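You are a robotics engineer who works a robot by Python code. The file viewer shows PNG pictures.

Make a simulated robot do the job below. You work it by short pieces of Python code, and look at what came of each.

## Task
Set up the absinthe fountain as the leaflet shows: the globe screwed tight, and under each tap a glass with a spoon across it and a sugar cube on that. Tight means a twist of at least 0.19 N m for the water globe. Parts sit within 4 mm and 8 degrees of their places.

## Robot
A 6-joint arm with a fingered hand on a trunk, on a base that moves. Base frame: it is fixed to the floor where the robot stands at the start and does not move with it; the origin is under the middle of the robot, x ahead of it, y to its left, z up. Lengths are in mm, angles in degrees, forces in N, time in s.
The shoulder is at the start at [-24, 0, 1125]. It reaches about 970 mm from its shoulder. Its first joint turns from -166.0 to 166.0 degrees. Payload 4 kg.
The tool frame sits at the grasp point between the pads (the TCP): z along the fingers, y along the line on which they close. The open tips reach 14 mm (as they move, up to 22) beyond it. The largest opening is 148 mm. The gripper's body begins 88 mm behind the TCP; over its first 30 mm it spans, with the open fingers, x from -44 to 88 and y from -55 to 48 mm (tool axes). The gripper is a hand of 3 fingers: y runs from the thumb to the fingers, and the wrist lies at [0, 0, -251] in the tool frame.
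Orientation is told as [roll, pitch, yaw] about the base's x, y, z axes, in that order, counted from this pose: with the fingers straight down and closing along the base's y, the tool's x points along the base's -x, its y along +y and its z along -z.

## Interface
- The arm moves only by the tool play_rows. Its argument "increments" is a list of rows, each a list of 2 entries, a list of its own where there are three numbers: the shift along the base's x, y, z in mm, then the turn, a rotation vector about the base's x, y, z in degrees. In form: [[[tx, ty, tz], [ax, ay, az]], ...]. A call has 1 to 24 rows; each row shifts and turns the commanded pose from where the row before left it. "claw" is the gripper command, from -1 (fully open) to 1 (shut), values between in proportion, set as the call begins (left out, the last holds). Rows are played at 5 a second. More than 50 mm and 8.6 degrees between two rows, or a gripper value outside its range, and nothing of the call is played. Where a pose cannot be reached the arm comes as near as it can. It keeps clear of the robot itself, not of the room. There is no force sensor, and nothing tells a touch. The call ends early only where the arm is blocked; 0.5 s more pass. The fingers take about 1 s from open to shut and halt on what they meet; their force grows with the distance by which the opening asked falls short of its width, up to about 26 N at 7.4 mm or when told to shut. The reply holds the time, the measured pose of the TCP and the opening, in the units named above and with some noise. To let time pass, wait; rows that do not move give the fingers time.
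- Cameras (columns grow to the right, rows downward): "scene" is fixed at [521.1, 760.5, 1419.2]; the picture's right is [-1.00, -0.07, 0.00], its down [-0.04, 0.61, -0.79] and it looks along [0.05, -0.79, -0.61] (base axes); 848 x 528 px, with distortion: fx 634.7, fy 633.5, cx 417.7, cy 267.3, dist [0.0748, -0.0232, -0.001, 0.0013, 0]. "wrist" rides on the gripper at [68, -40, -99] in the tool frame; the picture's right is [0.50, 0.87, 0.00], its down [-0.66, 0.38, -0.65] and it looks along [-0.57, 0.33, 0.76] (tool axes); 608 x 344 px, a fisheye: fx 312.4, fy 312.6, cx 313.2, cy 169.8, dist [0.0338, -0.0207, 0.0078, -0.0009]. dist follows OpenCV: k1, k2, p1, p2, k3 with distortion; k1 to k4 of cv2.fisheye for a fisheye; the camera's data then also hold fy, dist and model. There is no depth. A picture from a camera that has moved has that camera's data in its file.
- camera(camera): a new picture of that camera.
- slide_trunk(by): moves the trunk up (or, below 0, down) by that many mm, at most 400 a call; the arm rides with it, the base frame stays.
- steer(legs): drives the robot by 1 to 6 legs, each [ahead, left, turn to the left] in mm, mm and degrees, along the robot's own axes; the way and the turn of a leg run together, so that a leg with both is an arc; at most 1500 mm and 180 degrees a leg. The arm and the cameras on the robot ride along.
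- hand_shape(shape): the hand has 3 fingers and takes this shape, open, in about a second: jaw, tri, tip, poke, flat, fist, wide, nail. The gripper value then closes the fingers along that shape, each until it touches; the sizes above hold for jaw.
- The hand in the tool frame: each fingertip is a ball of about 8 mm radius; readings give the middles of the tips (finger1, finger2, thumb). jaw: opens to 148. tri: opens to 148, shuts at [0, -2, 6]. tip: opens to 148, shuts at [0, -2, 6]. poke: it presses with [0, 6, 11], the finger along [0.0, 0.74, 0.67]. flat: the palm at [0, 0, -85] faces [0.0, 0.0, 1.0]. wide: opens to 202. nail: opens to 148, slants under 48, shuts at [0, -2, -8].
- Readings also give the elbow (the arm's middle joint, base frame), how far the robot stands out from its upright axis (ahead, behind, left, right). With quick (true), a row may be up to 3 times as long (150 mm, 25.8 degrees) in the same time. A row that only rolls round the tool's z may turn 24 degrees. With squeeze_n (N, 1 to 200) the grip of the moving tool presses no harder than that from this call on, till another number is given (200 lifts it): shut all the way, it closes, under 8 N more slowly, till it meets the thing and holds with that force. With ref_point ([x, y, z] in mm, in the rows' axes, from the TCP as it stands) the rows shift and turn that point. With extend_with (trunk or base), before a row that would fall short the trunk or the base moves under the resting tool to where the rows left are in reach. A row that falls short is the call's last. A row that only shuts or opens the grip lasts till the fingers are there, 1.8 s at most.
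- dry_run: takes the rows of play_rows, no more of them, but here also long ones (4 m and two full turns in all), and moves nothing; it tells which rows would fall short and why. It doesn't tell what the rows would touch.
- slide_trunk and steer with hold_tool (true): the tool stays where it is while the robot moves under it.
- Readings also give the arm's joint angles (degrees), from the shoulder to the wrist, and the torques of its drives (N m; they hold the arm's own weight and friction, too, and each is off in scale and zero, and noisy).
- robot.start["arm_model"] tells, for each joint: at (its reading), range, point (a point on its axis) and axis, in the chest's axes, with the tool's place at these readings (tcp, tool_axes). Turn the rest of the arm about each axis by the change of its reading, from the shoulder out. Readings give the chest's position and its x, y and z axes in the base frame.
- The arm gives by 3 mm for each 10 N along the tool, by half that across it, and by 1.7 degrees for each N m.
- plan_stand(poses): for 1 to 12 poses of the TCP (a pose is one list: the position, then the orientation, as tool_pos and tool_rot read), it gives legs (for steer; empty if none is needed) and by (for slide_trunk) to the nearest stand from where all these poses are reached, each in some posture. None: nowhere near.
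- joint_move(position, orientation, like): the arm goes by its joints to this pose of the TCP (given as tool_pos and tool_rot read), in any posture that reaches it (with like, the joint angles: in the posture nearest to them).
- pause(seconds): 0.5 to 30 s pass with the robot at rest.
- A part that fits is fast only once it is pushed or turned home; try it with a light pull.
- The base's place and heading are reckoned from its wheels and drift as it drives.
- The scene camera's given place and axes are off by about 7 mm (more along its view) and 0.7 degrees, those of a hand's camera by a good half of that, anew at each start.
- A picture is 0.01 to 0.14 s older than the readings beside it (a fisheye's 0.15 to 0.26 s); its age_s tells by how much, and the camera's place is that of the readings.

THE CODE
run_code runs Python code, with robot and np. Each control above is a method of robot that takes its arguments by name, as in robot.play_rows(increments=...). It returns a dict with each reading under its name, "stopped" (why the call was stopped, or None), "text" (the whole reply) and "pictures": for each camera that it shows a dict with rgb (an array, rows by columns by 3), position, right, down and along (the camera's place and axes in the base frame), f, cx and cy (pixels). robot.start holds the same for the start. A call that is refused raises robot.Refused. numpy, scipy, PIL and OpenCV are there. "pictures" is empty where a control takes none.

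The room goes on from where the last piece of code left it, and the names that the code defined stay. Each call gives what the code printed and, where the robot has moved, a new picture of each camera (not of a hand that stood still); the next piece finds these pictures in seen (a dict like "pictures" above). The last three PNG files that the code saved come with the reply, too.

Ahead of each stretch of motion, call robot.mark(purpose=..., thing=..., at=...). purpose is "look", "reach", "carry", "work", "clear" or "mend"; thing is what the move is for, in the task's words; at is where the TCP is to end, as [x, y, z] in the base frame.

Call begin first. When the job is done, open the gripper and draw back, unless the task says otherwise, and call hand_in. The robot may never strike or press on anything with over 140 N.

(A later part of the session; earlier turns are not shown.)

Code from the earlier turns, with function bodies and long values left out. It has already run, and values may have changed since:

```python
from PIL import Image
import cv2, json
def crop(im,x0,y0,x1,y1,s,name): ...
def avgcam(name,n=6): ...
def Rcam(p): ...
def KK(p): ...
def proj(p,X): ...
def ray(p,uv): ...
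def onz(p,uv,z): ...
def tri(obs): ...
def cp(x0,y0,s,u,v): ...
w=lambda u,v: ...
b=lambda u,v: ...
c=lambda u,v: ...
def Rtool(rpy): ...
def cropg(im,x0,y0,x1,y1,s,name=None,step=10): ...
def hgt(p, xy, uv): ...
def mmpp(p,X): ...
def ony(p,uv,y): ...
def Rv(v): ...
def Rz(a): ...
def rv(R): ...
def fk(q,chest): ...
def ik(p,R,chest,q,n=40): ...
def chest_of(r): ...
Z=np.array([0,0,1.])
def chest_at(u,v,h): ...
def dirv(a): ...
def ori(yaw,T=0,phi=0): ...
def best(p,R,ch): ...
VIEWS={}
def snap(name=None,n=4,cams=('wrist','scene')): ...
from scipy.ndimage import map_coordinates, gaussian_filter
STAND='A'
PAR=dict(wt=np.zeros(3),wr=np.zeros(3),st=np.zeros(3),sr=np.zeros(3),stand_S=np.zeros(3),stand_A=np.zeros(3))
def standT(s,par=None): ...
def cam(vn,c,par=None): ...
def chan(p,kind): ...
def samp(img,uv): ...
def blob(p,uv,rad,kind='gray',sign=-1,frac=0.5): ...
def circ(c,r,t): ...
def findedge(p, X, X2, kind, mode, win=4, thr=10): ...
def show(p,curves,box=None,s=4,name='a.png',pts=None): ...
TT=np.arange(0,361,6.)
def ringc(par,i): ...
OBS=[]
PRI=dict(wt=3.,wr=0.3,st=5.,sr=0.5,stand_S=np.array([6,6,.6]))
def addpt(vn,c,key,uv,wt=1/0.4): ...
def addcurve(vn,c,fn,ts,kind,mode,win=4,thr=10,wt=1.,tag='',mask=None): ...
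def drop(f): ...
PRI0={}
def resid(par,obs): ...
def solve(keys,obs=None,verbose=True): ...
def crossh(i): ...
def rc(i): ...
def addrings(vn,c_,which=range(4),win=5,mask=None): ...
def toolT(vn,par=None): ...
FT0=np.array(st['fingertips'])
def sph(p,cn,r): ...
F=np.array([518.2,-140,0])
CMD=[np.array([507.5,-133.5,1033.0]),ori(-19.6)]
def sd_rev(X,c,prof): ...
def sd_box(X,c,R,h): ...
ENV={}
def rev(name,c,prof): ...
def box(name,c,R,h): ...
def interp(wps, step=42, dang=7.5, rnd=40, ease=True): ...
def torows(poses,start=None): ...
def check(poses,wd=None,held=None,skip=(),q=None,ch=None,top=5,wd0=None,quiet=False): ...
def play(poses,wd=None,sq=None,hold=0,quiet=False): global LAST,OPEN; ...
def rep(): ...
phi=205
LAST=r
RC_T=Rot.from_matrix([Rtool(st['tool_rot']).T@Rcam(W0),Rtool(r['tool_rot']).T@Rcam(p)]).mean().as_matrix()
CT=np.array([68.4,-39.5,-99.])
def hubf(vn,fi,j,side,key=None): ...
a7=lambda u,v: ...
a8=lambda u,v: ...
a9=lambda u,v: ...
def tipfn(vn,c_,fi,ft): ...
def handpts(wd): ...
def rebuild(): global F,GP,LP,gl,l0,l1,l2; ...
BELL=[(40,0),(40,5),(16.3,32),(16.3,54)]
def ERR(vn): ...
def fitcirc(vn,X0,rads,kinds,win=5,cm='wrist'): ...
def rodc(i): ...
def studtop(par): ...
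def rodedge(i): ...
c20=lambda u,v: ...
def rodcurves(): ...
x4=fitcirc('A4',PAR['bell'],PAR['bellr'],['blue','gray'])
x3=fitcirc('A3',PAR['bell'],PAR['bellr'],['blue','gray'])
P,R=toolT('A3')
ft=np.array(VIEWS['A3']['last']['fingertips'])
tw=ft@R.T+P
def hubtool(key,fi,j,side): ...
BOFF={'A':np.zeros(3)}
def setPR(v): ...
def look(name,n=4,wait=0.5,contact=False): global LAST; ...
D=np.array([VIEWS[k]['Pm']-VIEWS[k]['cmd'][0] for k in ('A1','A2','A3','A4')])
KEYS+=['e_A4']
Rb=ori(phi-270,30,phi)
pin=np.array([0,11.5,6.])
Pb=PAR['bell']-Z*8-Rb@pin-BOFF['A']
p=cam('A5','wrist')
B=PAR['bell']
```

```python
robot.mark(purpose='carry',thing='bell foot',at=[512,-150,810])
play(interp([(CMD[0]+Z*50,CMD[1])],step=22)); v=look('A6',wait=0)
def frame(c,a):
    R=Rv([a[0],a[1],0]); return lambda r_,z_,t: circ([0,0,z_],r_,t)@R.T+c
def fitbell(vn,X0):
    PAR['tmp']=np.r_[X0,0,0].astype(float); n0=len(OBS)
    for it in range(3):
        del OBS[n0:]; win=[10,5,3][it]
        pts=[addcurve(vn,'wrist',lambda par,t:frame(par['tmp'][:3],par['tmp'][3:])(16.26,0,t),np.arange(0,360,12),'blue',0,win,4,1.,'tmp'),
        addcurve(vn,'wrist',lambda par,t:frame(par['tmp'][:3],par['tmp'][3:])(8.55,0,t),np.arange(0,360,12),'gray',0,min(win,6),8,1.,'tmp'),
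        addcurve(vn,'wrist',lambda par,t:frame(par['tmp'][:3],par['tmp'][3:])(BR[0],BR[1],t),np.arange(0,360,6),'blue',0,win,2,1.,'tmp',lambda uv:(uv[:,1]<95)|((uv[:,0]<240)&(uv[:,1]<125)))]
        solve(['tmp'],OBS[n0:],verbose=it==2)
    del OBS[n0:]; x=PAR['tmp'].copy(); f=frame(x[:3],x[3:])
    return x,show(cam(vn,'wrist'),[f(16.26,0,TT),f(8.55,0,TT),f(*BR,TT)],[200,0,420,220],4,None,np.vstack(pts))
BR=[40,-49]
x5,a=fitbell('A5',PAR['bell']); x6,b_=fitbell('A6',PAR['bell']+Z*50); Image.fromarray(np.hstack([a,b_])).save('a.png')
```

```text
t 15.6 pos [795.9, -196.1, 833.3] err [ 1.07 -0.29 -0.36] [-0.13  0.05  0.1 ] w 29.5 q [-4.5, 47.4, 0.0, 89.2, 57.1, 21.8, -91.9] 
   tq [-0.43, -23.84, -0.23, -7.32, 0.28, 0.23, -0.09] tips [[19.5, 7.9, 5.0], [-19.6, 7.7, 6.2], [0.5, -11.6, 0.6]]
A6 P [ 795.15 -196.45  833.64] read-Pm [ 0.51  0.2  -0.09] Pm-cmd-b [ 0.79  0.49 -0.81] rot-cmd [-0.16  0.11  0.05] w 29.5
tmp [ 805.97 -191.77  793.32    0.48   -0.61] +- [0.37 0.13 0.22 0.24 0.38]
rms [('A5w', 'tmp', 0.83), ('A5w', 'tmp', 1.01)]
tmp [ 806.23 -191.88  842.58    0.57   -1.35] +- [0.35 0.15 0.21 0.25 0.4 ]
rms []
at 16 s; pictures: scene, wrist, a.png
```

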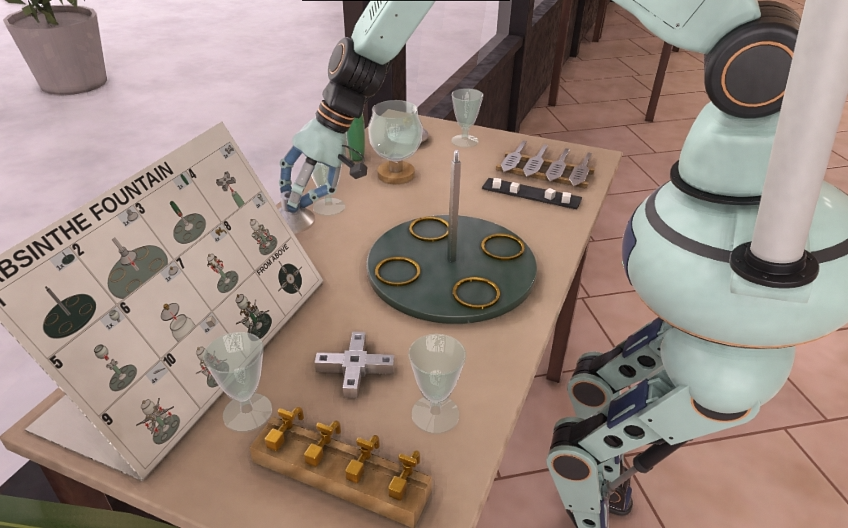

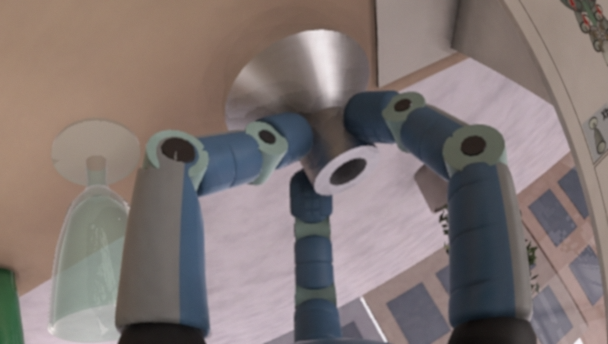

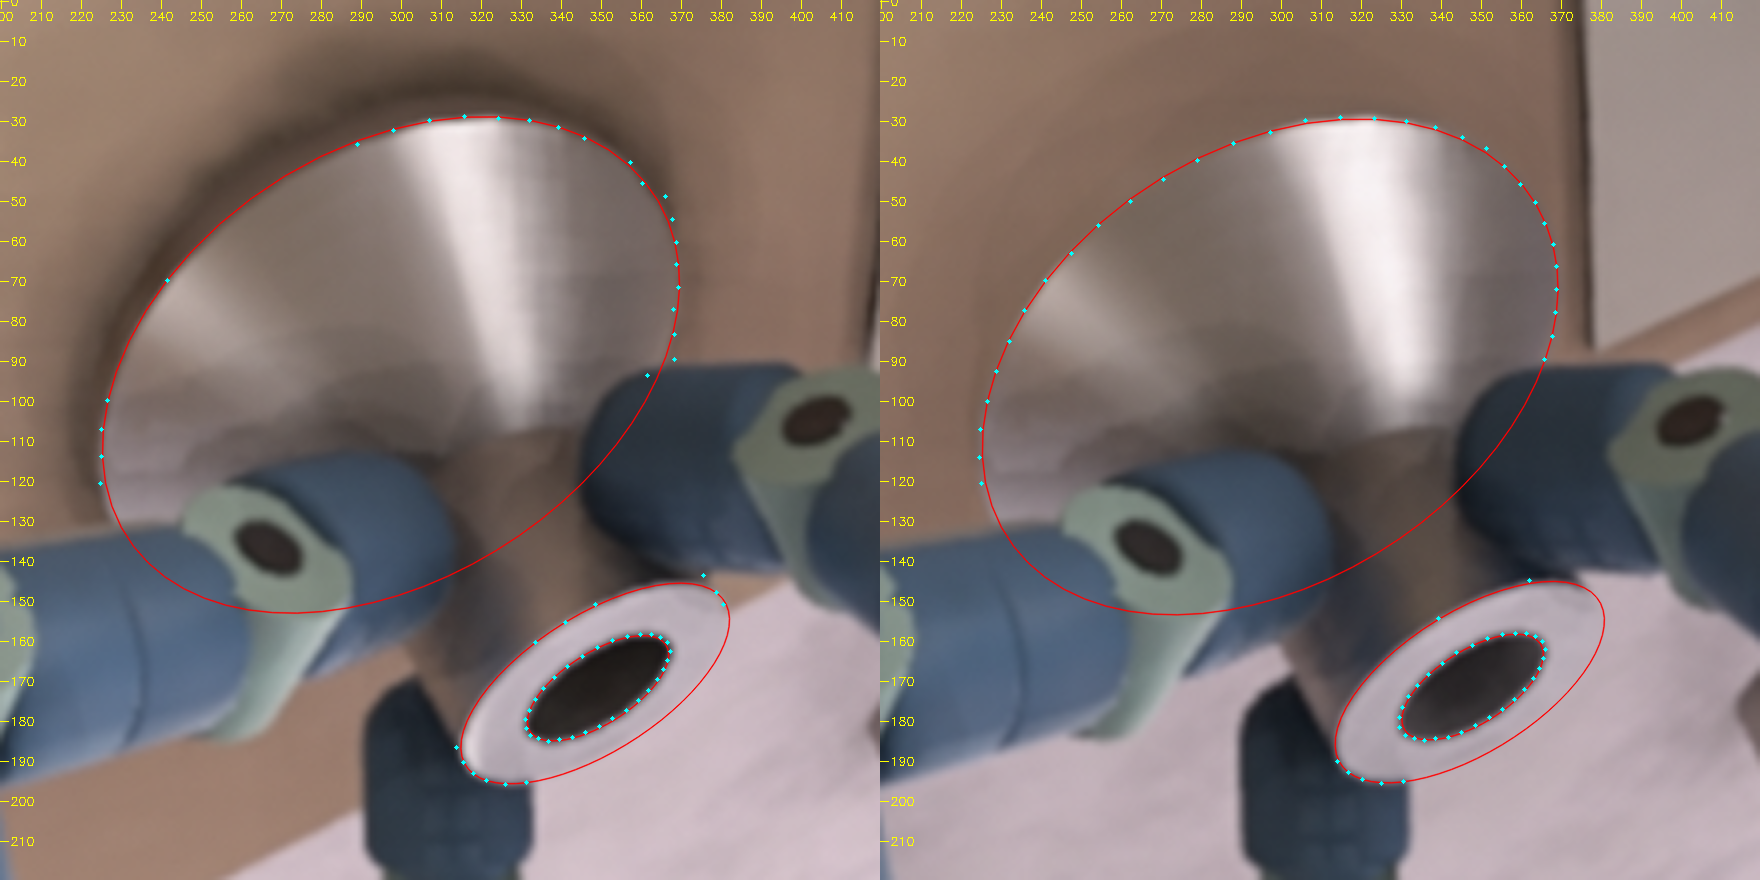

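```python
P,R=toolT('A6'); axw=Rv([0.2,-0.8,0])@Z; bot=x6[:3]-Rv([x6[3],x6[4],0])@Z*49; bot=bot-axw*5
hb=R.T@(bot-P); ha=R.T@axw; print(hb,ha)
def upright(R,a):
    x=R@a; ax=np.cross(x,Z); s=np.linalg.norm(ax); return Rv(ax/s*np.degrees(np.arcsin(s)))@R if s>1e-9 else R
def heldpts(hb,ha,prof,n=10):
    e1=np.cross(ha,[1,0,0.]);e1/=np.linalg.norm(e1);e2=np.cross(ha,e1); L=[]
    for r_,z_ in prof:
        for a in np.linspace(0,2*np.pi,n,endpoint=False): L.append([*(hb+ha*z_+r_*(e1*np.cos(a)+e2*np.sin(a))),0])
    return np.array(L)
R1=upright(Rz(35)@R,ha); RODXY=np.r_[PAR['rod'][:2],0]
P1=RODXY+Z*974-R1@hb-BOFF['A']
ps=interp([([740,-185,960],Rz(10)@R),(P1+[70,-10,25],R1),(P1,R1)],rnd=90)
del ENV['bell']
check(ps,held=heldpts(hb,ha,BELL),wd=30,wd0=30)
play(ps); v=look('A7',6)
x7,a=fitbell('A7',toolT('A7')[0]+toolT('A7')[1]@(hb+ha*54))
f=frame(x7[:3],x7[3:])
show(cam('A7','wrist'),rodcurves()+[circ(ringc(PAR,i),PAR['base'][5],TT) for i in range(4)]+[f(*BR,TT)],[100,0,420,220],4,'a.png')
show(cam('A7','scene'),rodcurves()+[f(*BR,TT),f(16.26,0,TT),f(40,-54,TT)],[415,60,515,190],10,'b.png')
```

```text
[ -0.53 -10.88  45.69] [ 0.    0.49 -0.87]
n 11 ikerr 0.3 qend [   7.    3.    0.  132.   44.   45. -120.] maxdq [2. 5. 0. 7. 3. 4. 5.] min|J6| 22.0
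  clear [('rod', (23.7, 9, 76)), ('leaflet', (40.9, 0, 6)), ('glassA', (55.8, 0, 27)), ('table', (69.9, 0, 68)), ('base', (107.5, 0, 77))]
t 18.3 pos [510.9, -146.6, 1018.9] err [0.28 1.83 0.21] [ 0.12 -0.14 -0.25] w 28.1 q [6.7, 2.4, 0.0, 132.3, 44.8, 45.2, -120.5] 
   tq [-0.48, -11.28, -0.17, -7.29, 0.52, 0.59, -0.07] tips [[19.5, 7.9, 5.0], [-19.6, 7.7, 6.2], [0.6, -12.3, 1.8]]
A7 P [ 510.44 -147.68 1019.26] read-Pm [ 0.74  0.43 -0.28] Pm-cmd-b [0.07 2.49 0.05] rot-cmd [ 0.16  0.06 -0.23] w 28.1
tmp [ 514.37 -138.51 1029.4     2.27   -1.22] +- [0.3  0.17 0.18 0.2  0.35]
rms [('A7w', 'tmp', 0.94), ('A7w', 'tmp', 1.95)]
at 19 s; pictures: scene, wrist, a.png, b.png
```

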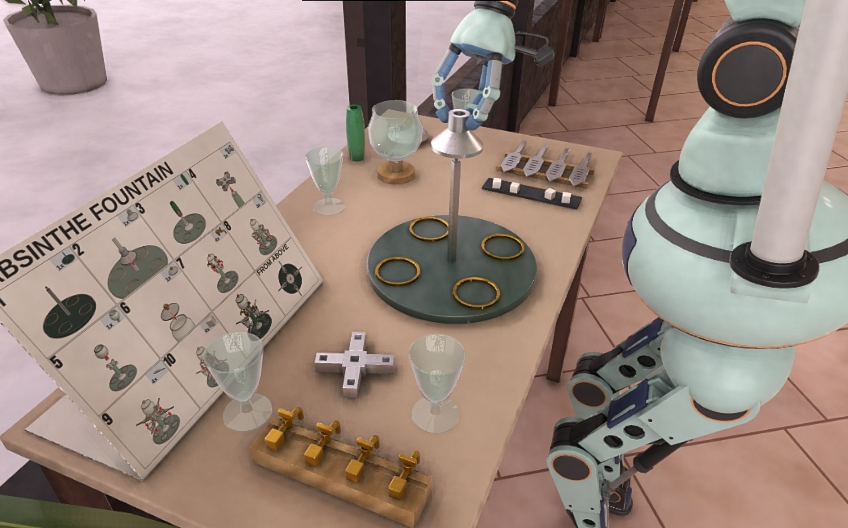

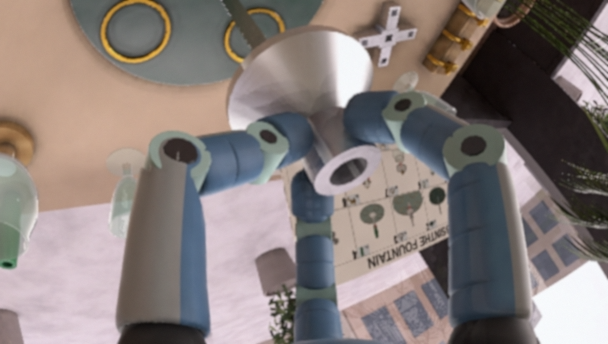

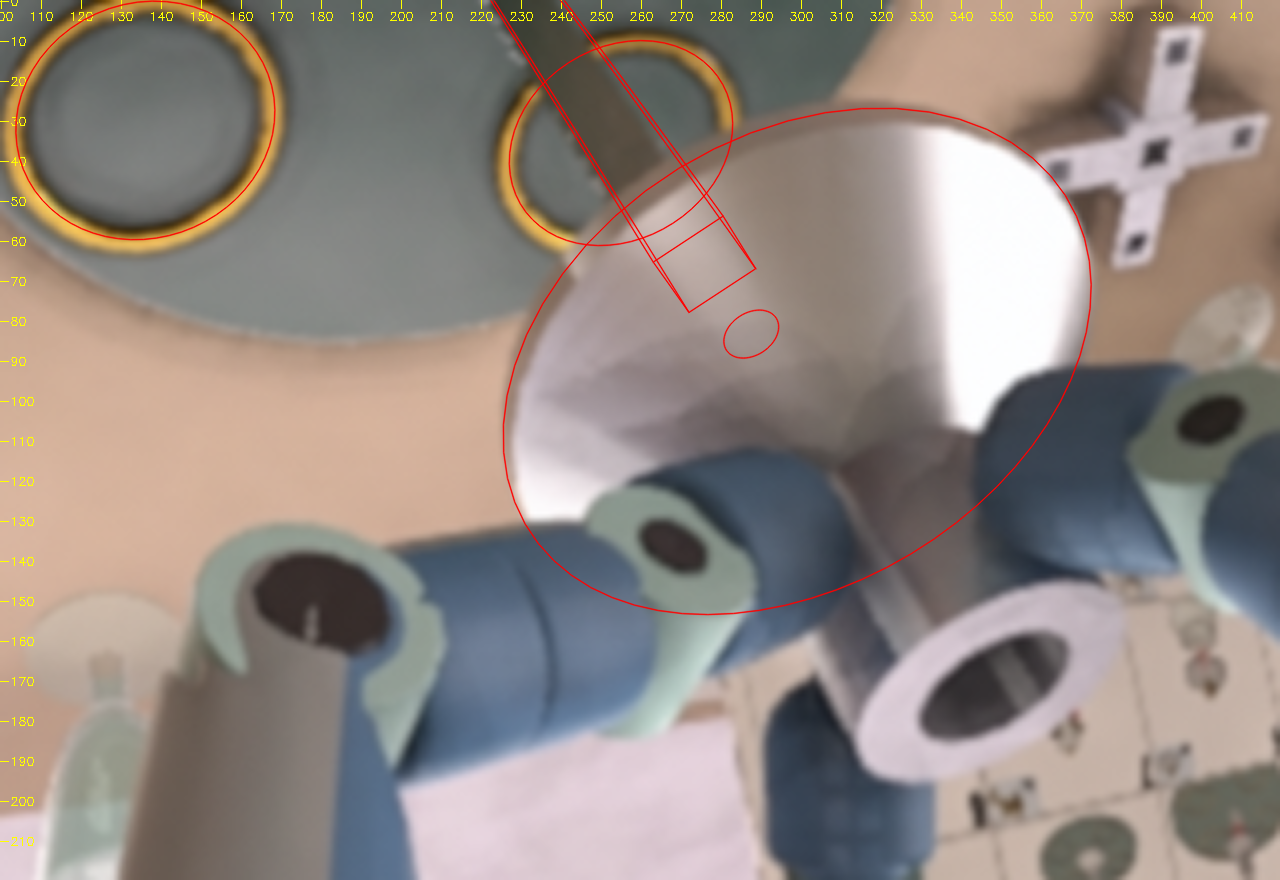

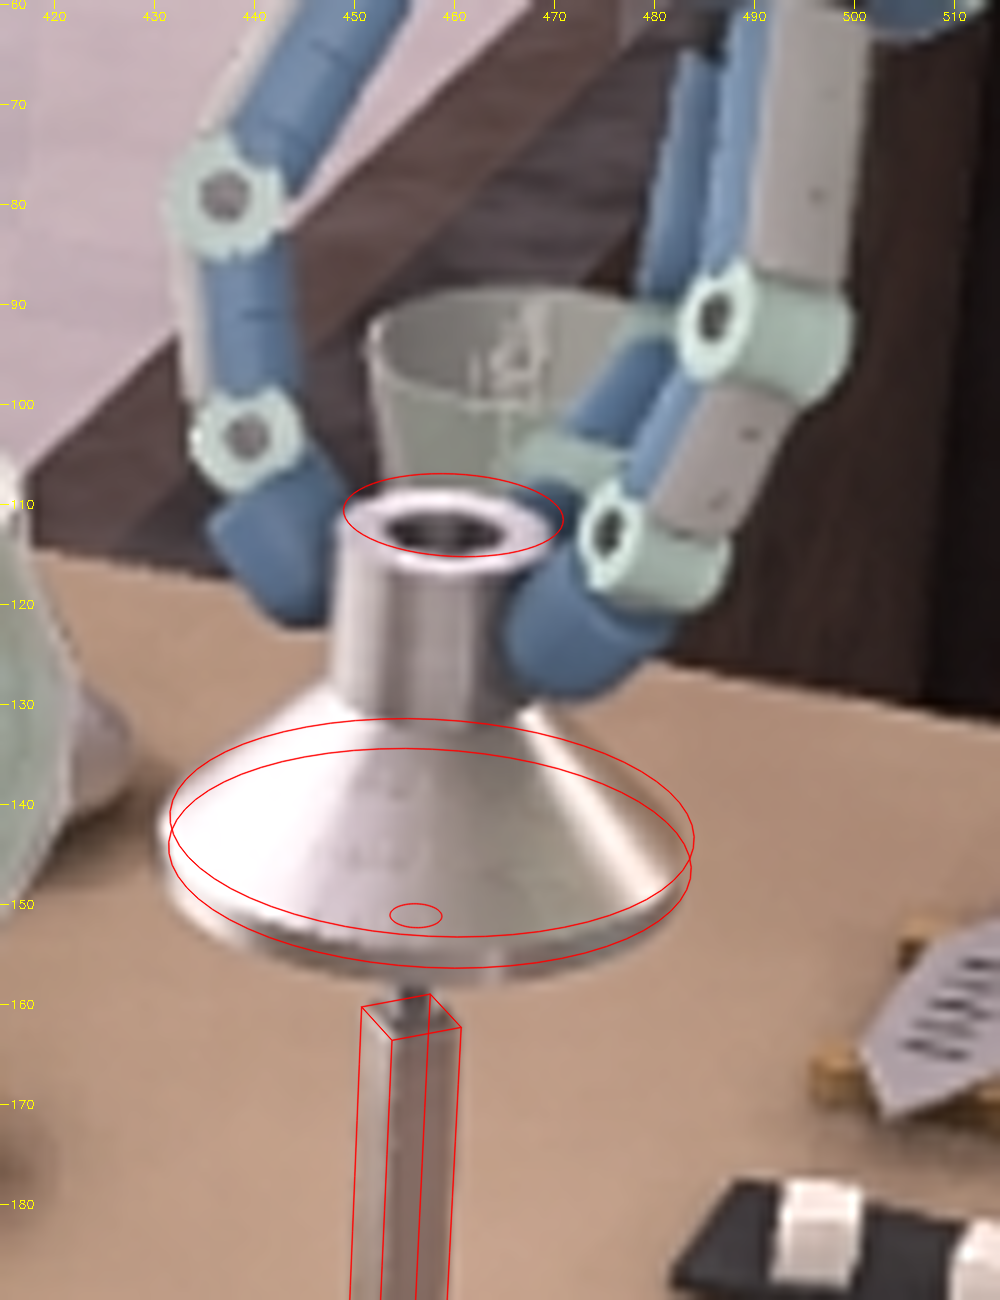

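```python
def addcross(vn,which=range(5),rad=None):
    p=cam(vn,'wrist')
    for i in which:
        X=crossh(i-1)(PAR)[0]; r_=rad or 8.3*312/np.linalg.norm(X-p['position'])
        addpt(vn,'wrist',crossh(i-1),blob(p,proj(p,X)[0],r_))
pp=addrings('A7','wrist',[0,3],6,lambda uv:(uv[:,0]<200)|(uv[:,1]+0.6*uv[:,0]<196)); addcross('A7',[0,1,2,3])
for i in range(4): print(i,proj(cam('A7','wrist'),rodedge(i)(PAR,np.array([880.]))))
KEYS+=['e_A7']; solve(KEYS,verbose=False)
pe=[addcurve('A7','wrist',rodedge(i),np.arange(850,925,6),'gray',0,4,3,1.5,'rodedge',lambda uv:uv[:,1]<36) for i in (1,3)]
solve(KEYS)
show(cam('A7','wrist'),rodcurves()+[circ(ringc(PAR,i),PAR['base'][5],TT) for i in range(4)],[90,0,300,100],7,'a.png',np.vstack([pp]+pe))
```

```text
0 [[254.36  19.48]]
1 [[246.91   8.04]]
2 [[233.17  17.19]]
3 [[241.05  28.32]]
wt [-3.19  0.92 -1.68] +- [0.27 0.62 0.75]
wr [0.   0.43 0.45] +- [0.08 0.08 0.09]
st [-1.98 -1.66  5.22] +- [1.83 1.7  2.2 ]
sr [0.05 0.44 0.08] +- [0.08 0.1  0.09]
stand_S [-0.32  3.3   0.08] +- [0.79 0.93 0.1 ]
base [ 517.93 -139.48   24.86  100.13  757.59   35.73] +- [0.53 0.54 0.13 0.27 1.09 0.12]
cross [652.37 114.04 757.31   1.61  45.07] +- [0.73 0.74 1.13 0.26 0.22]
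bell [ 806.66 -191.21  792.24] +- [0.86 0.38 0.97]
col [ 739.12 -533.97  859.  ] +- [1.43 2.35 1.64]
hub [ 66.71 -45.74   8.71  78.25 -13.54   8.12   8.81   8.03] +- [0.3  0.9  0.39 0.33 0.93 0.39 0.83 0.68]
bellr [16.23  8.62] +- [0.14 0.11]
e_A1 [ 0.34 -0.13  0.07 -0.01  0.01 -0.  ] +- [0.37 0.28 0.33 0.06 0.06 0.06]
e_A0 [ 0.52 -0.17  0.06  0.03 -0.08  0.14] +- [0.47 0.46 0.37 0.07 0.07 0.08]
hub60 [ 60.14 -41.98  52.3   -8.84] +- [0.43 0.98 0.47 1.08]
hubT [ 66.07 -45.45  78.27 -14.14] +- [0.61 1.24 1.01 1.2 ]
hubT60 [ 61.2  -42.76  45.33 -12.88] +- [0.53 1.17 0.44 1.23]
tip [10.3   1.78 -0.91  2.65  0.54] +- [0.26 0.33 0.87 0.37 0.89]
e_A2 [ 0.22  0.03  0.21  0.    0.   -0.  ] +- [0.41 0.28 0.35 0.06 0.06 0.06]
rod [ 517.59 -139.47  945.62  963.09    5.88    4.  ] +- [0.51 0.47 1.28 1.21 0.1  0.01]
e_A4 [-0.57 -0.21 -0.36 -0.    0.01  0.  ] +- [0.37 0.28 0.35 0.06 0.06 0.06]
e_A7 [-0.22  0.4  -0.16 -0.02  0.01  0.  ] +- [0.38 0.38 0.38 0.05 0.06 0.05]
rms [('A0w', 'tip', 1.15), ('A0w', 'tip', 0.98), ('A0w', 'tip', 0.58), ('A1w', 'tip', 1.55), ('A1w', 'tip', 0.5), ('A1w', 'tip', 0.9), ('A2w', 'bellout', 1.52), ('A0w', 'rodcorner', 0.54), ('A4w', 'bellout', 1.3), ('A7w', 'rodedge', 0.7)]
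at 19 s; pictures: a.png
```

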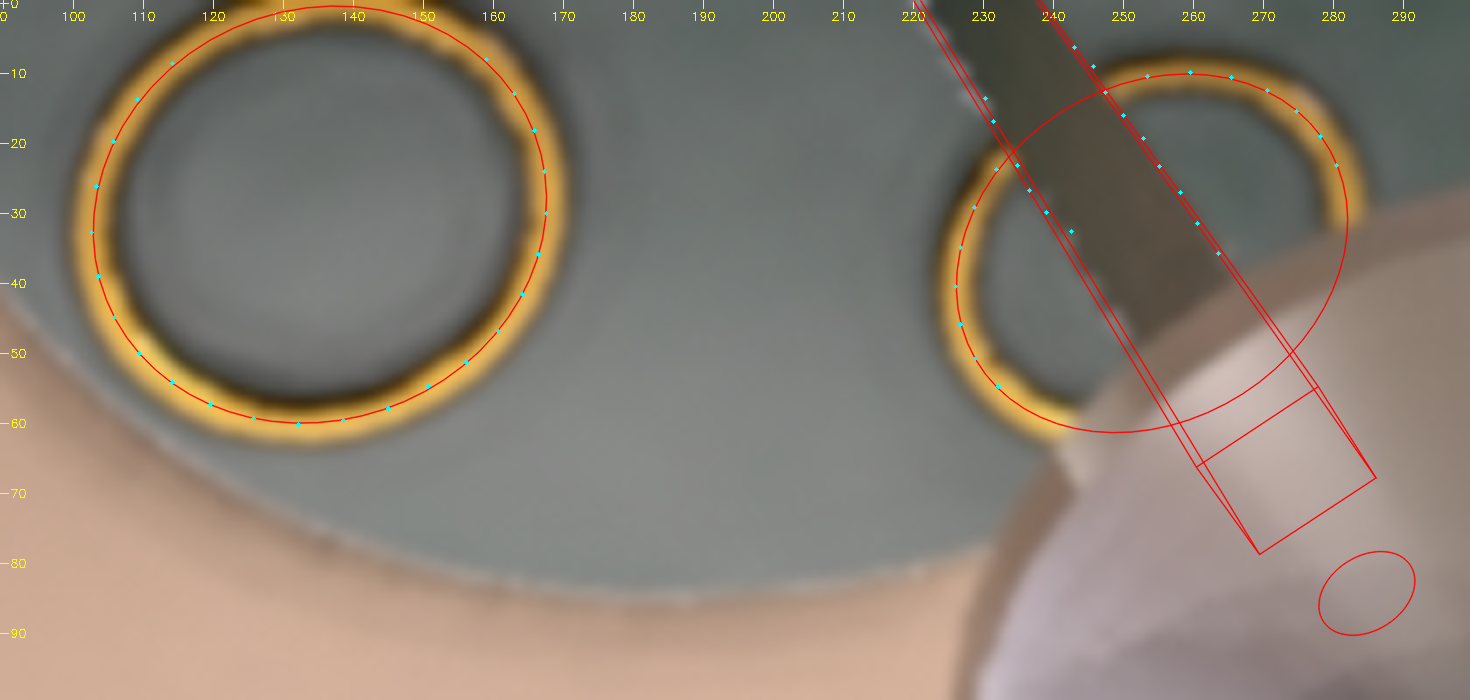

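```python
_findedge=findedge
def findedge(p,X,X2,kind,mode,win=4,thr=10):
    if kind!='rgb': return _findedge(p,X,X2,kind,mode,win,thr)
    uv=proj(p,X); tg=proj(p,X2)-uv; tg/=np.linalg.norm(tg,axis=1)[:,None]; n=np.c_[tg[:,1],-tg[:,0]]
    s=np.arange(-win,win+.01,.1); h,w_=p['f32'].shape[:2]; G=uv[:,None]+n[:,None]*s[None,:,None]
    if 'lin' not in p: p['lin']=p['f32']
    val=np.array([sum(samp(p['lin'][...,ch],G+tg[:,None]*k) for k in(-.7,0,.7))/3 for ch in range(3)])
    g=np.gradient(gaussian_filter(val,(0,0,3)),s,axis=2); m=g.mean(0); d=np.sqrt(m**2+3*((g-m)**2).sum(0))
    j=d.argmax(1); ok=(uv[:,0]>win)&(uv[:,0]<w_-win-1)&(uv[:,1]>win)&(uv[:,1]<h-win-1)&(d.max(1)>thr)&(j>2)&(j<len(s)-3)
    return uv+n*s[j][:,None],n,ok
def fitmodel(x0,specs,wins=(5,3,2),pri=None,draw=None):
    # specs: (view,cam,fn(x,t),ts,kind,mode,thr,mask,winscale)
    PAR['tmp']=np.array(x0,float); n0=len(OBS)
    if pri is not None: PRI['tmp']=np.array(pri,float); PRI0['tmp']=np.array(x0,float)
    for it,win in enumerate(wins):
        del OBS[n0:]; pts={}
        for vn,c_,fn,ts,kind,mode,thr,mask in specs:
            a=addcurve(vn,c_,(lambda par,t,fn=fn:fn(par['tmp'],t)),ts,kind,mode,win*(.6 if c_=='scene' else 1)+.3,thr,2. ,'tmp',mask); pts.setdefault((vn,c_),[]).append(a)
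        solve(['tmp'],OBS[n0:],verbose=it==len(wins)-1)
    del OBS[n0:]; PRI.pop('tmp',None); x=PAR['tmp'].copy(); ims=[]
    for (vn,c_),a in pts.items():
        cv_=[s[2](x,np.linspace(s[3][0],s[3][-1],60)) for s in specs if s[0]==vn and s[1]==c_]
        im=show(cam(vn,c_),cv_+(draw or []),bbox(cam(vn,c_),cv_),None,None,np.vstack(a)); ims.append(cv2.resize(im,None,fx=800/im.shape[0],fy=800/im.shape[0],interpolation=cv2.INTER_AREA))
    Image.fromarray(np.hstack(ims)).save('fit.png')
    return x
def bbox(p,curves,m=12):
    a=np.vstack([proj(p,c_) for c_ in curves]); return [a[:,0].min()-m,a[:,1].min()-m,a[:,0].max()+m,a[:,1].max()+m]
def cc_(r_,z_): return lambda x,t: frame(x[:3],x[3:5])(r_(x) if callable(r_) else r_,z_(x) if callable(z_) else z_,t)
def sil(vn,c_,prof,side):
    # outline of a body of revolution; t = height along the axis
    p0=cam(vn,c_)['position']; prof=np.array(prof,float)
    def fn(x,t):
        R=Rv([x[3],x[4],0]); q=R.T@(p0-x[:3]); D=np.hypot(q[0],q[1]); a0=np.arctan2(q[1],q[0])
        pr=np.interp(t,prof[:,1],prof[:,0]); sl=(np.interp(t+.5,prof[:,1],prof[:,0])-np.interp(t-.5,prof[:,1],prof[:,0]))
        a=a0+side*np.arccos(np.clip((pr+sl*(q[2]-t))/D,-1,1))
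        return np.c_[pr*np.cos(a),pr*np.sin(a),t]@R.T+x[:3]
    return fn
A=np.arange
def bellspecs(vn):
    az=np.degrees(np.arctan2(*(cam(vn,'wrist')['position']-F)[1::-1]))
    return [(vn,'wrist',cc_(16.26,0),A(0,360,12),'rgb',0,6,None),(vn,'wrist',cc_(8.6,0),A(0,360,15),'rgb',0,8,None),
     (vn,'wrist',cc_(lambda x:x[5],lambda x:x[6]),A(az-85,az+95,7),'gray',0,4,None),
     (vn,'scene',cc_(16.26,0),A(0,360,20),'rgb',0,8,None),(vn,'scene',cc_(8.6,0),A(0,360,30),'gray',0,8,None),
     (vn,'scene',cc_(lambda x:x[5],lambda x:x[7]),A(5,180,8),'rgb',0,6,None),
     (vn,'scene',lambda x,t:sil(vn,'scene',[(x[5],x[6]),(16.26,-23.5)],1)(x,t),A(-44,-27,3.),'rgb',0,6,None),(vn,'scene',lambda x,t:sil(vn,'scene',[(x[5],x[6]),(16.26,-23.5)],-1)(x,t),A(-44,-27,3.),'rgb',0,6,None)]
x7=fitmodel([515.7,-138.5,1026.7,2,-1,40,-48,-53],bellspecs('A7'),wins=(4,2.5,2),pri=[9,9,9,9,9,.5,1,1])
ax=Rv([x7[3],x7[4],0])@Z; print('bottom',x7[:3]+ax*x7[7],'rod',PAR['rod'][:2])
```

```text
tmp [ 516.74 -136.75 1027.48    2.26   -0.73   39.91  -48.3   -54.43] +- [0.13 0.08 0.08 0.13 0.17 0.11 0.19 0.26]
rms [('A7s', 'tmp', 0.46), ('A7s', 'tmp', 0.48), ('A7s', 'tmp', 0.55), ('A7s', 'tmp', 0.76)]
bottom [ 517.43 -134.61  973.1 ] rod [ 517.59 -139.47]
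at 19 s; pictures: fit.png
```

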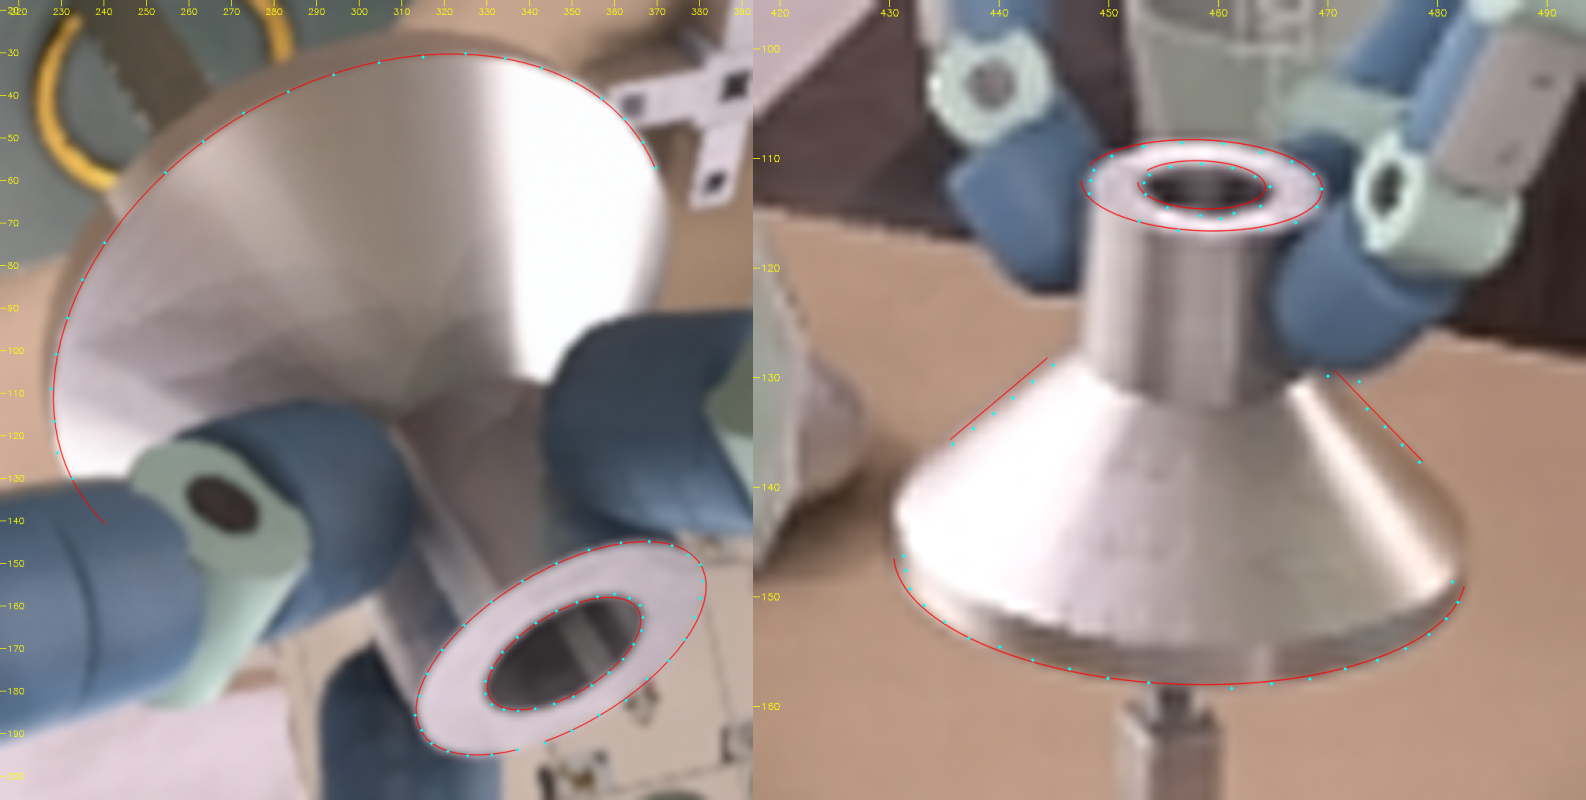

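```python
def corr(vn,pt,ax,tgt,Rextra=np.eye(3)):
    # new commanded pose that brings the held point pt (world) to tgt and the axis ax upright
    P,R=toolT(vn); dR=Rextra@upright(np.eye(3),ax); P2=tgt+dR@(P-pt); Rs,ts=standT(STAND)
    return CMD[0]+Rs.T@(P2-P), Rs.T@dR@Rs@CMD[1]
RODXY=np.r_[PAR['rod'][:2],0]
P2,R2=corr('A7',x7[:3]+ax*x7[7],ax,RODXY+Z*951)
play([(P2+Z*19,R2),(P2+Z*12,R2),(P2+Z*4,R2),(P2,R2)]); v=look('A8',6)
def regview(vn,rings=(0,3),mask=None,cross=(),verbose=False,win=6):
    pp=addrings(vn,'wrist',rings,win,mask)
    if len(cross): addcross(vn,cross)
    solve(['e_'+vn],[o for o in OBS if o[0]==vn and o[1]=='wrist'],verbose=True); return pp
pp=regview('A8',mask=lambda uv:(uv[:,0]<200)|(uv[:,1]+0.6*uv[:,0]<196),cross=(0,1,2))
x8=fitmodel(np.r_[RODXY+Z*(951+54.4),0,0,x7[5:]],bellspecs('A8'),wins=(4,2.5,2),pri=[9,9,9,9,9,.1,.1,.1],draw=rodcurves())
ax=Rv([x8[3],x8[4],0])@Z; print('bottom',x8[:3]+ax*x8[7],'rod',PAR['rod'][:2])
show(cam('A8','wrist'),rodcurves()+[circ(ringc(PAR,i),PAR['base'][5],TT) for i in range(4)],[90,0,420,100],5,'a.png',pp)
```

```text
t 19.9 pos [510.7, -151.3, 995.5] err [-0.67  0.17 -1.64] [ 0.24  0.02 -0.16] w 28.1 q [5.6, 4.9, 0.0, 132.9, 44.5, 41.0, -121.1] 
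   tq [-0.41, -12.21, -0.23, -6.47, 0.45, 0.39, -0.03] tips [[19.5, 7.9, 5.0], [-19.6, 7.7, 6.2], [0.6, -12.3, 1.8]]
A8 P [ 510.69 -151.96  997.  ] read-Pm [ 0.11  0.54 -0.91] Pm-cmd-b [-0.65  0.71 -0.97] rot-cmd [ 0.1   0.04 -0.21] w 28.1
e_A8 [ 0.26  0.24 -0.17  0.   -0.01  0.  ] +- [0.28 0.27 0.34 0.05 0.05 0.05]
rms []
tmp [ 517.41 -140.92 1004.73    0.36   -0.48   39.89  -48.31  -54.44] +- [0.11 0.07 0.07 0.13 0.15 0.07 0.09 0.09]
rms [('A8w', 'tmp', 0.46), ('A8s', 'tmp', 0.51), ('A8s', 'tmp', 0.79)]
bottom [ 517.87 -140.58  950.3 ] rod [ 517.59 -139.47]
at 20 s; pictures: scene, wrist, fit.png, a.png
```

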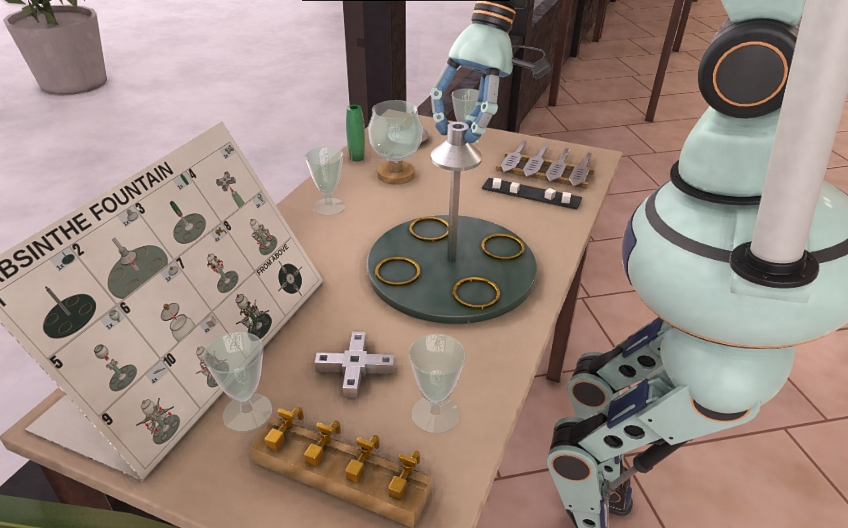

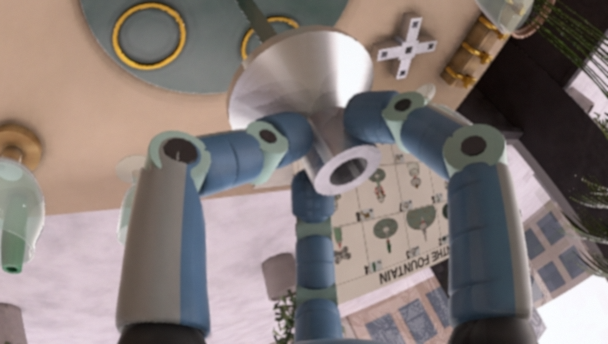

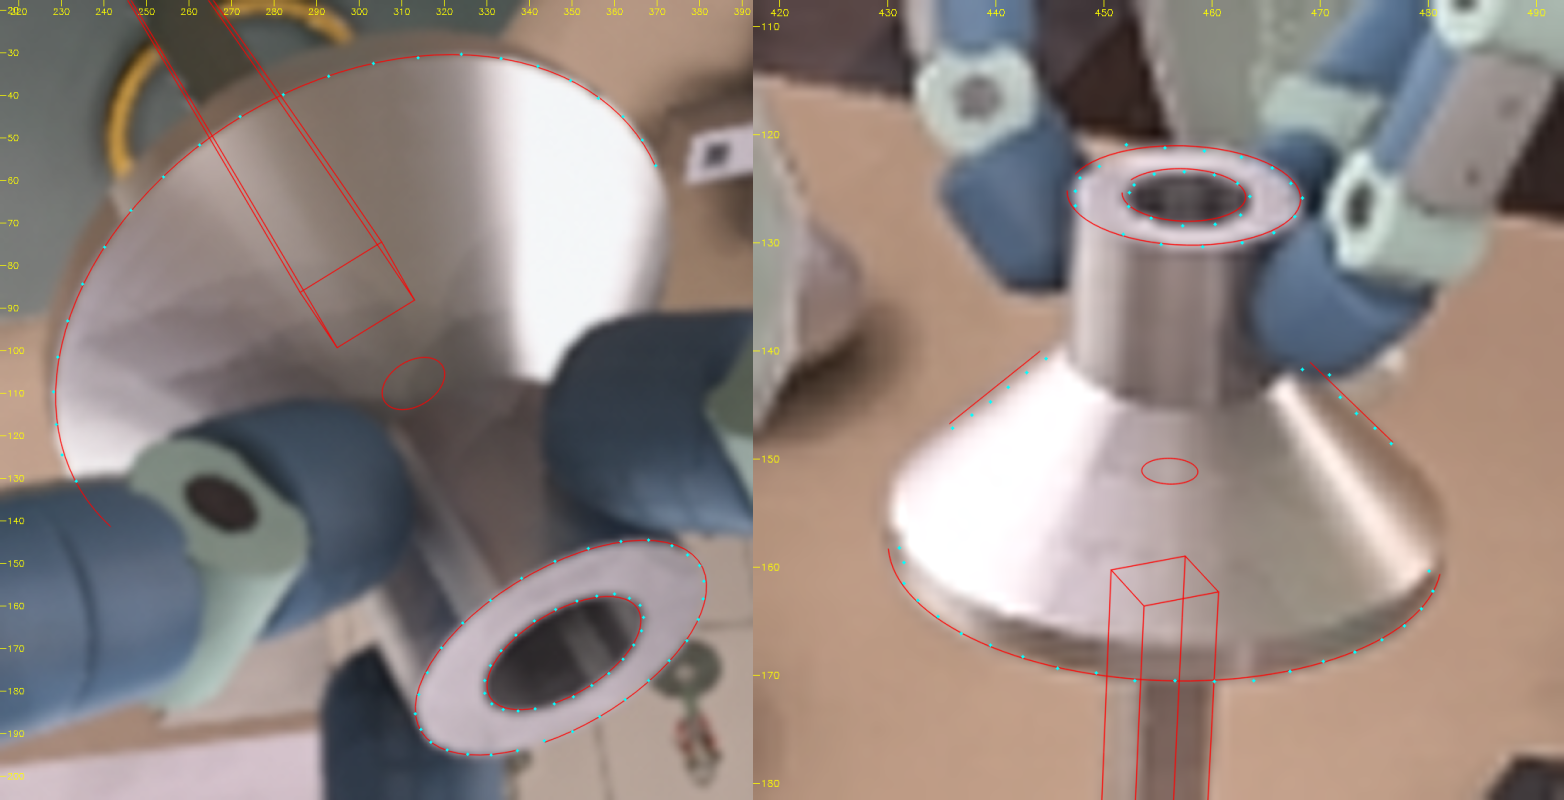

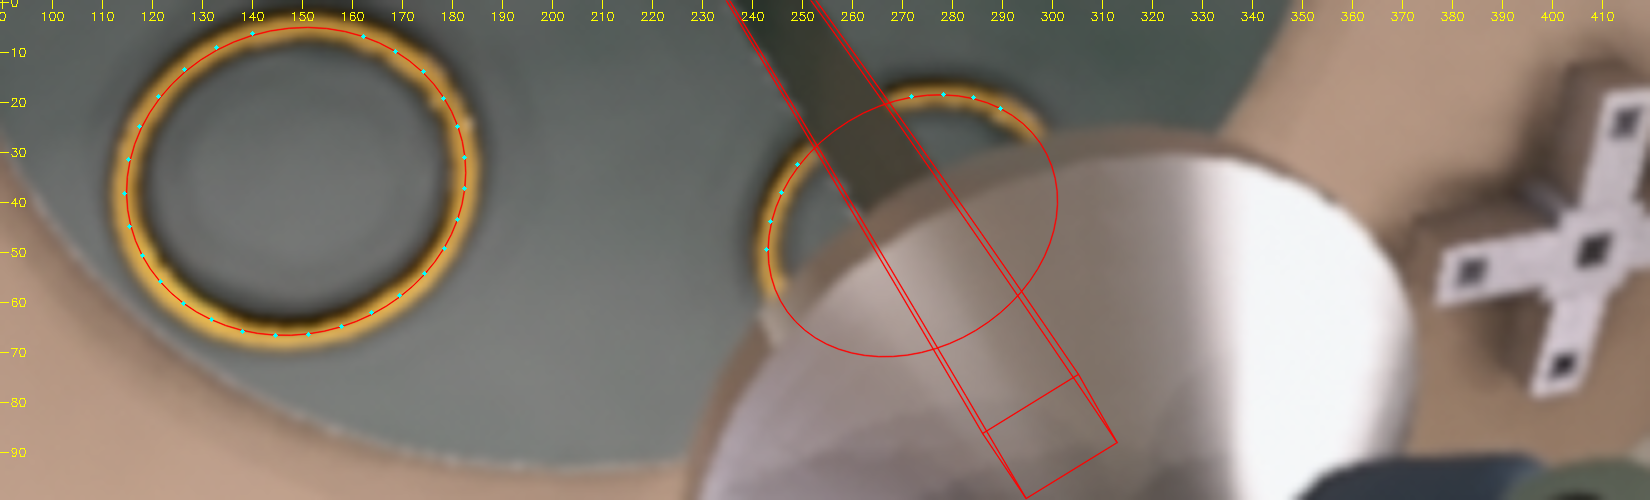

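```python
P2,R2=corr('A8',x8[:3]+ax*x8[7],ax,RODXY+Z*949)
play([(P2,R2),(P2-Z*2,R2),(P2-Z*4.5,R2),(P2-Z*7,R2),(P2-Z*11,R2)]); v=look('A9',6,contact=True)
pp=regview('A9',mask=lambda uv:(uv[:,0]<215)|(uv[:,1]+0.6*uv[:,0]<192),cross=(0,1,2))
x9=fitmodel(np.r_[RODXY+Z*(939+54.4),0,0,x7[5:]],bellspecs('A9'),wins=(6,2.5,2),pri=[9,9,9,9,9,.1,.1,.1],draw=rodcurves())
ax=Rv([x9[3],x9[4],0])@Z; print('bottom',x9[:3]+ax*x9[7],'rod',PAR['rod'][:2])
```

```text
t 21.8 pos [512.0, -149.1, 986.5] err [0.51 0.96 1.53] [-0.19 -0.01 -0.07] w 28.3 q [4.9, 6.3, 0.0, 133.1, 44.8, 39.3, -121.4] 
   tq [0.16, -12.16, -0.43, -6.53, 0.57, 0.33, -0.12] tips [[19.9, 8.3, 4.4], [-19.8, 9.7, 5.4], [0.6, -12.3, 1.8]]
A9 P [ 511.65 -149.61  986.39] read-Pm [0.25 0.51 0.21] Pm-cmd-b [0.38 1.44 0.88] rot-cmd [-0.09 -0.   -0.15] w 28.5
e_A9 [-0.03 -0.85 -0.38 -0.08  0.02 -0.03] +- [0.28 0.27 0.33 0.05 0.05 0.05]
rms []
tmp [ 518.32 -139.43  993.83    0.06    0.23   39.91  -48.33  -54.42] +- [0.11 0.07 0.07 0.12 0.16 0.07 0.09 0.09]
rms [('A9w', 'tmp', 0.5), ('A9s', 'tmp', 0.5), ('A9s', 'tmp', 0.58), ('A9s', 'tmp', 0.86)]
bottom [ 518.1  -139.37  939.42] rod [ 517.59 -139.47]
at 22 s; pictures: scene, wrist, fit.png
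```

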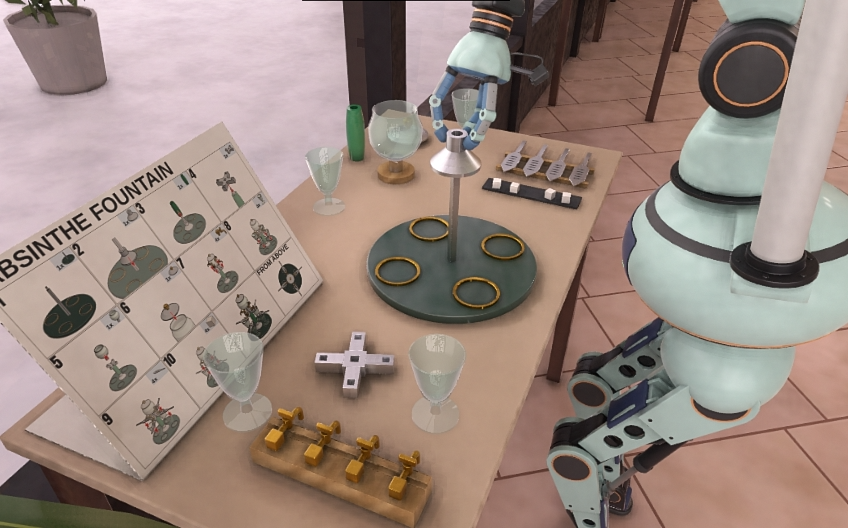

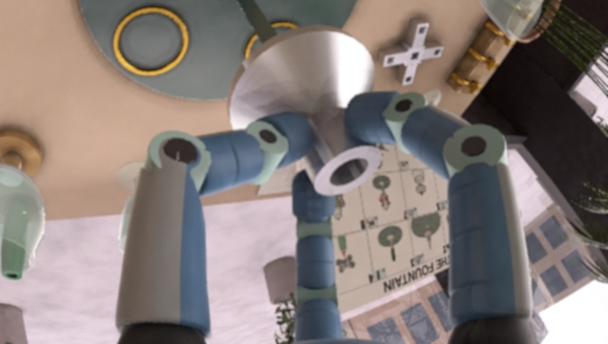

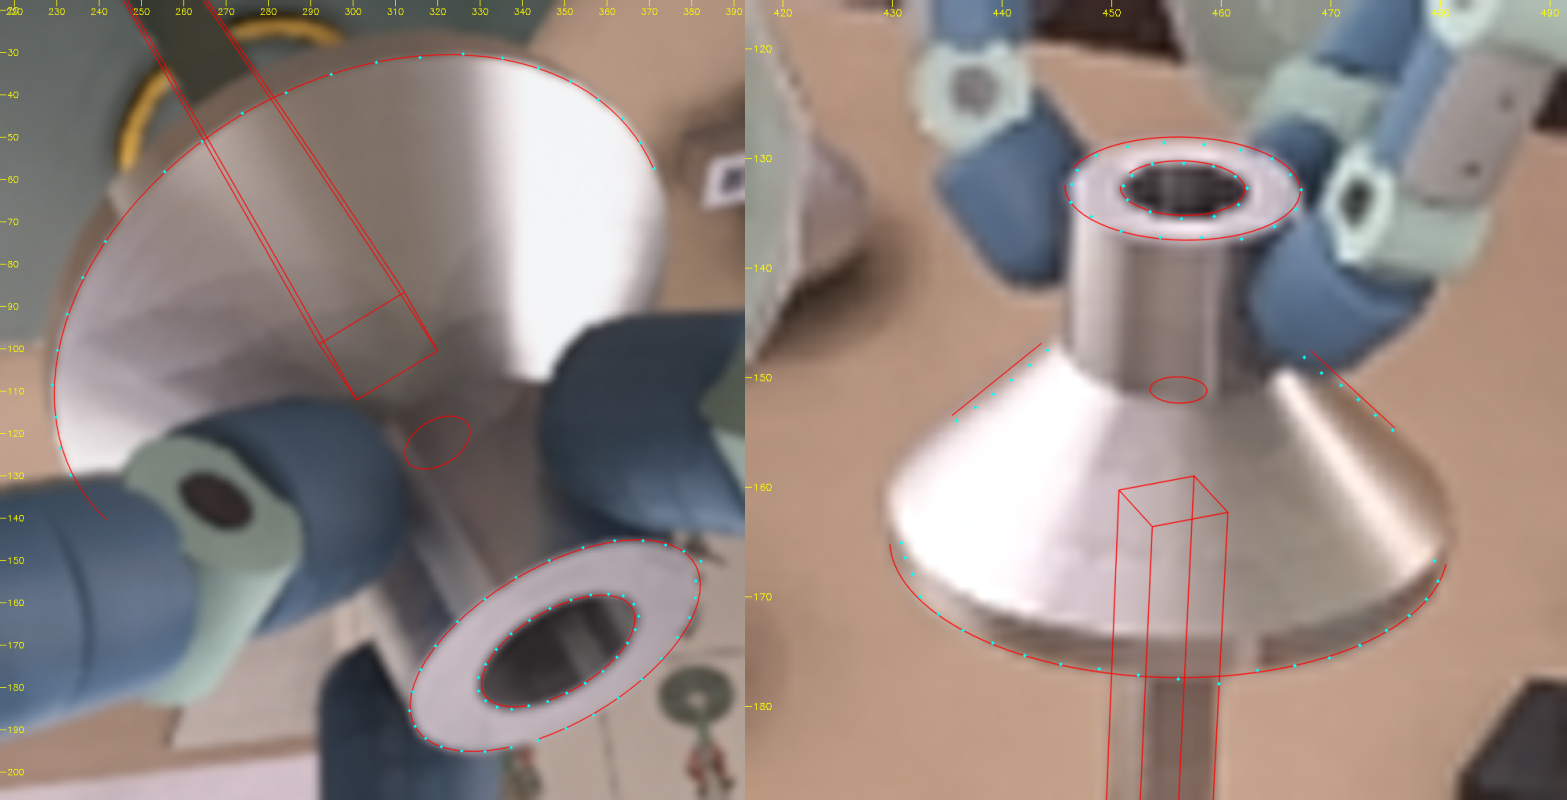

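```python
Pd=CMD[0]+[-0.3,0,0]-Z*(939.4-762)
ps=interp([(CMD[0]-Z*30,CMD[1]),(Pd,CMD[1])],step=20)
qs,e,res=check(ps,wd=30,wd0=30)
H=handpts(30); print(min(sd_rev(H[36:,:3]@R_.T+P_+BOFF['A'],*ENV['rod'][1:]).__sub__(H[36:,3]).min() for P_,R_ in ps))
play(ps); v=look('A10',4,contact=True)
```

```text
n 10 ikerr 0.2 qend [   5.   35.    0.  133.   87.   27. -171.] maxdq [0. 3. 0. 1. 5. 2. 6.] min|J6| 27.0
  clear [('rod', (0.6, 7, 42)), ('base', (21.7, 9, 35)), ('table', (42.7, 9, 35)), ('leaflet', (202.2, 9, 19)), ('globe', (203.9, 9, 50))]
1.614086016032111
t 24.7 pos [511.8, -150.7, 809.1] err [ 0.61 -0.64  1.53] [-0.19 -0.01 -0.07] w 28.4 q [4.7, 35.0, 0.0, 132.7, 86.6, 26.5, -169.8] 
   tq [-0.02, -17.68, -0.5, -3.55, 0.3, 0.73, -0.17] tips [[20.9, 8.8, 5.2], [-19.8, 9.7, 5.4], [0.6, -12.3, 1.8]]
A10 P [ 512.03 -150.95  809.05] read-Pm [-0.23  0.35  0.15] Pm-cmd-b [1.07 0.1  0.94] rot-cmd [-0.14  0.03 -0.11] w 28.4
at 25 s; pictures: scene, wrist
```

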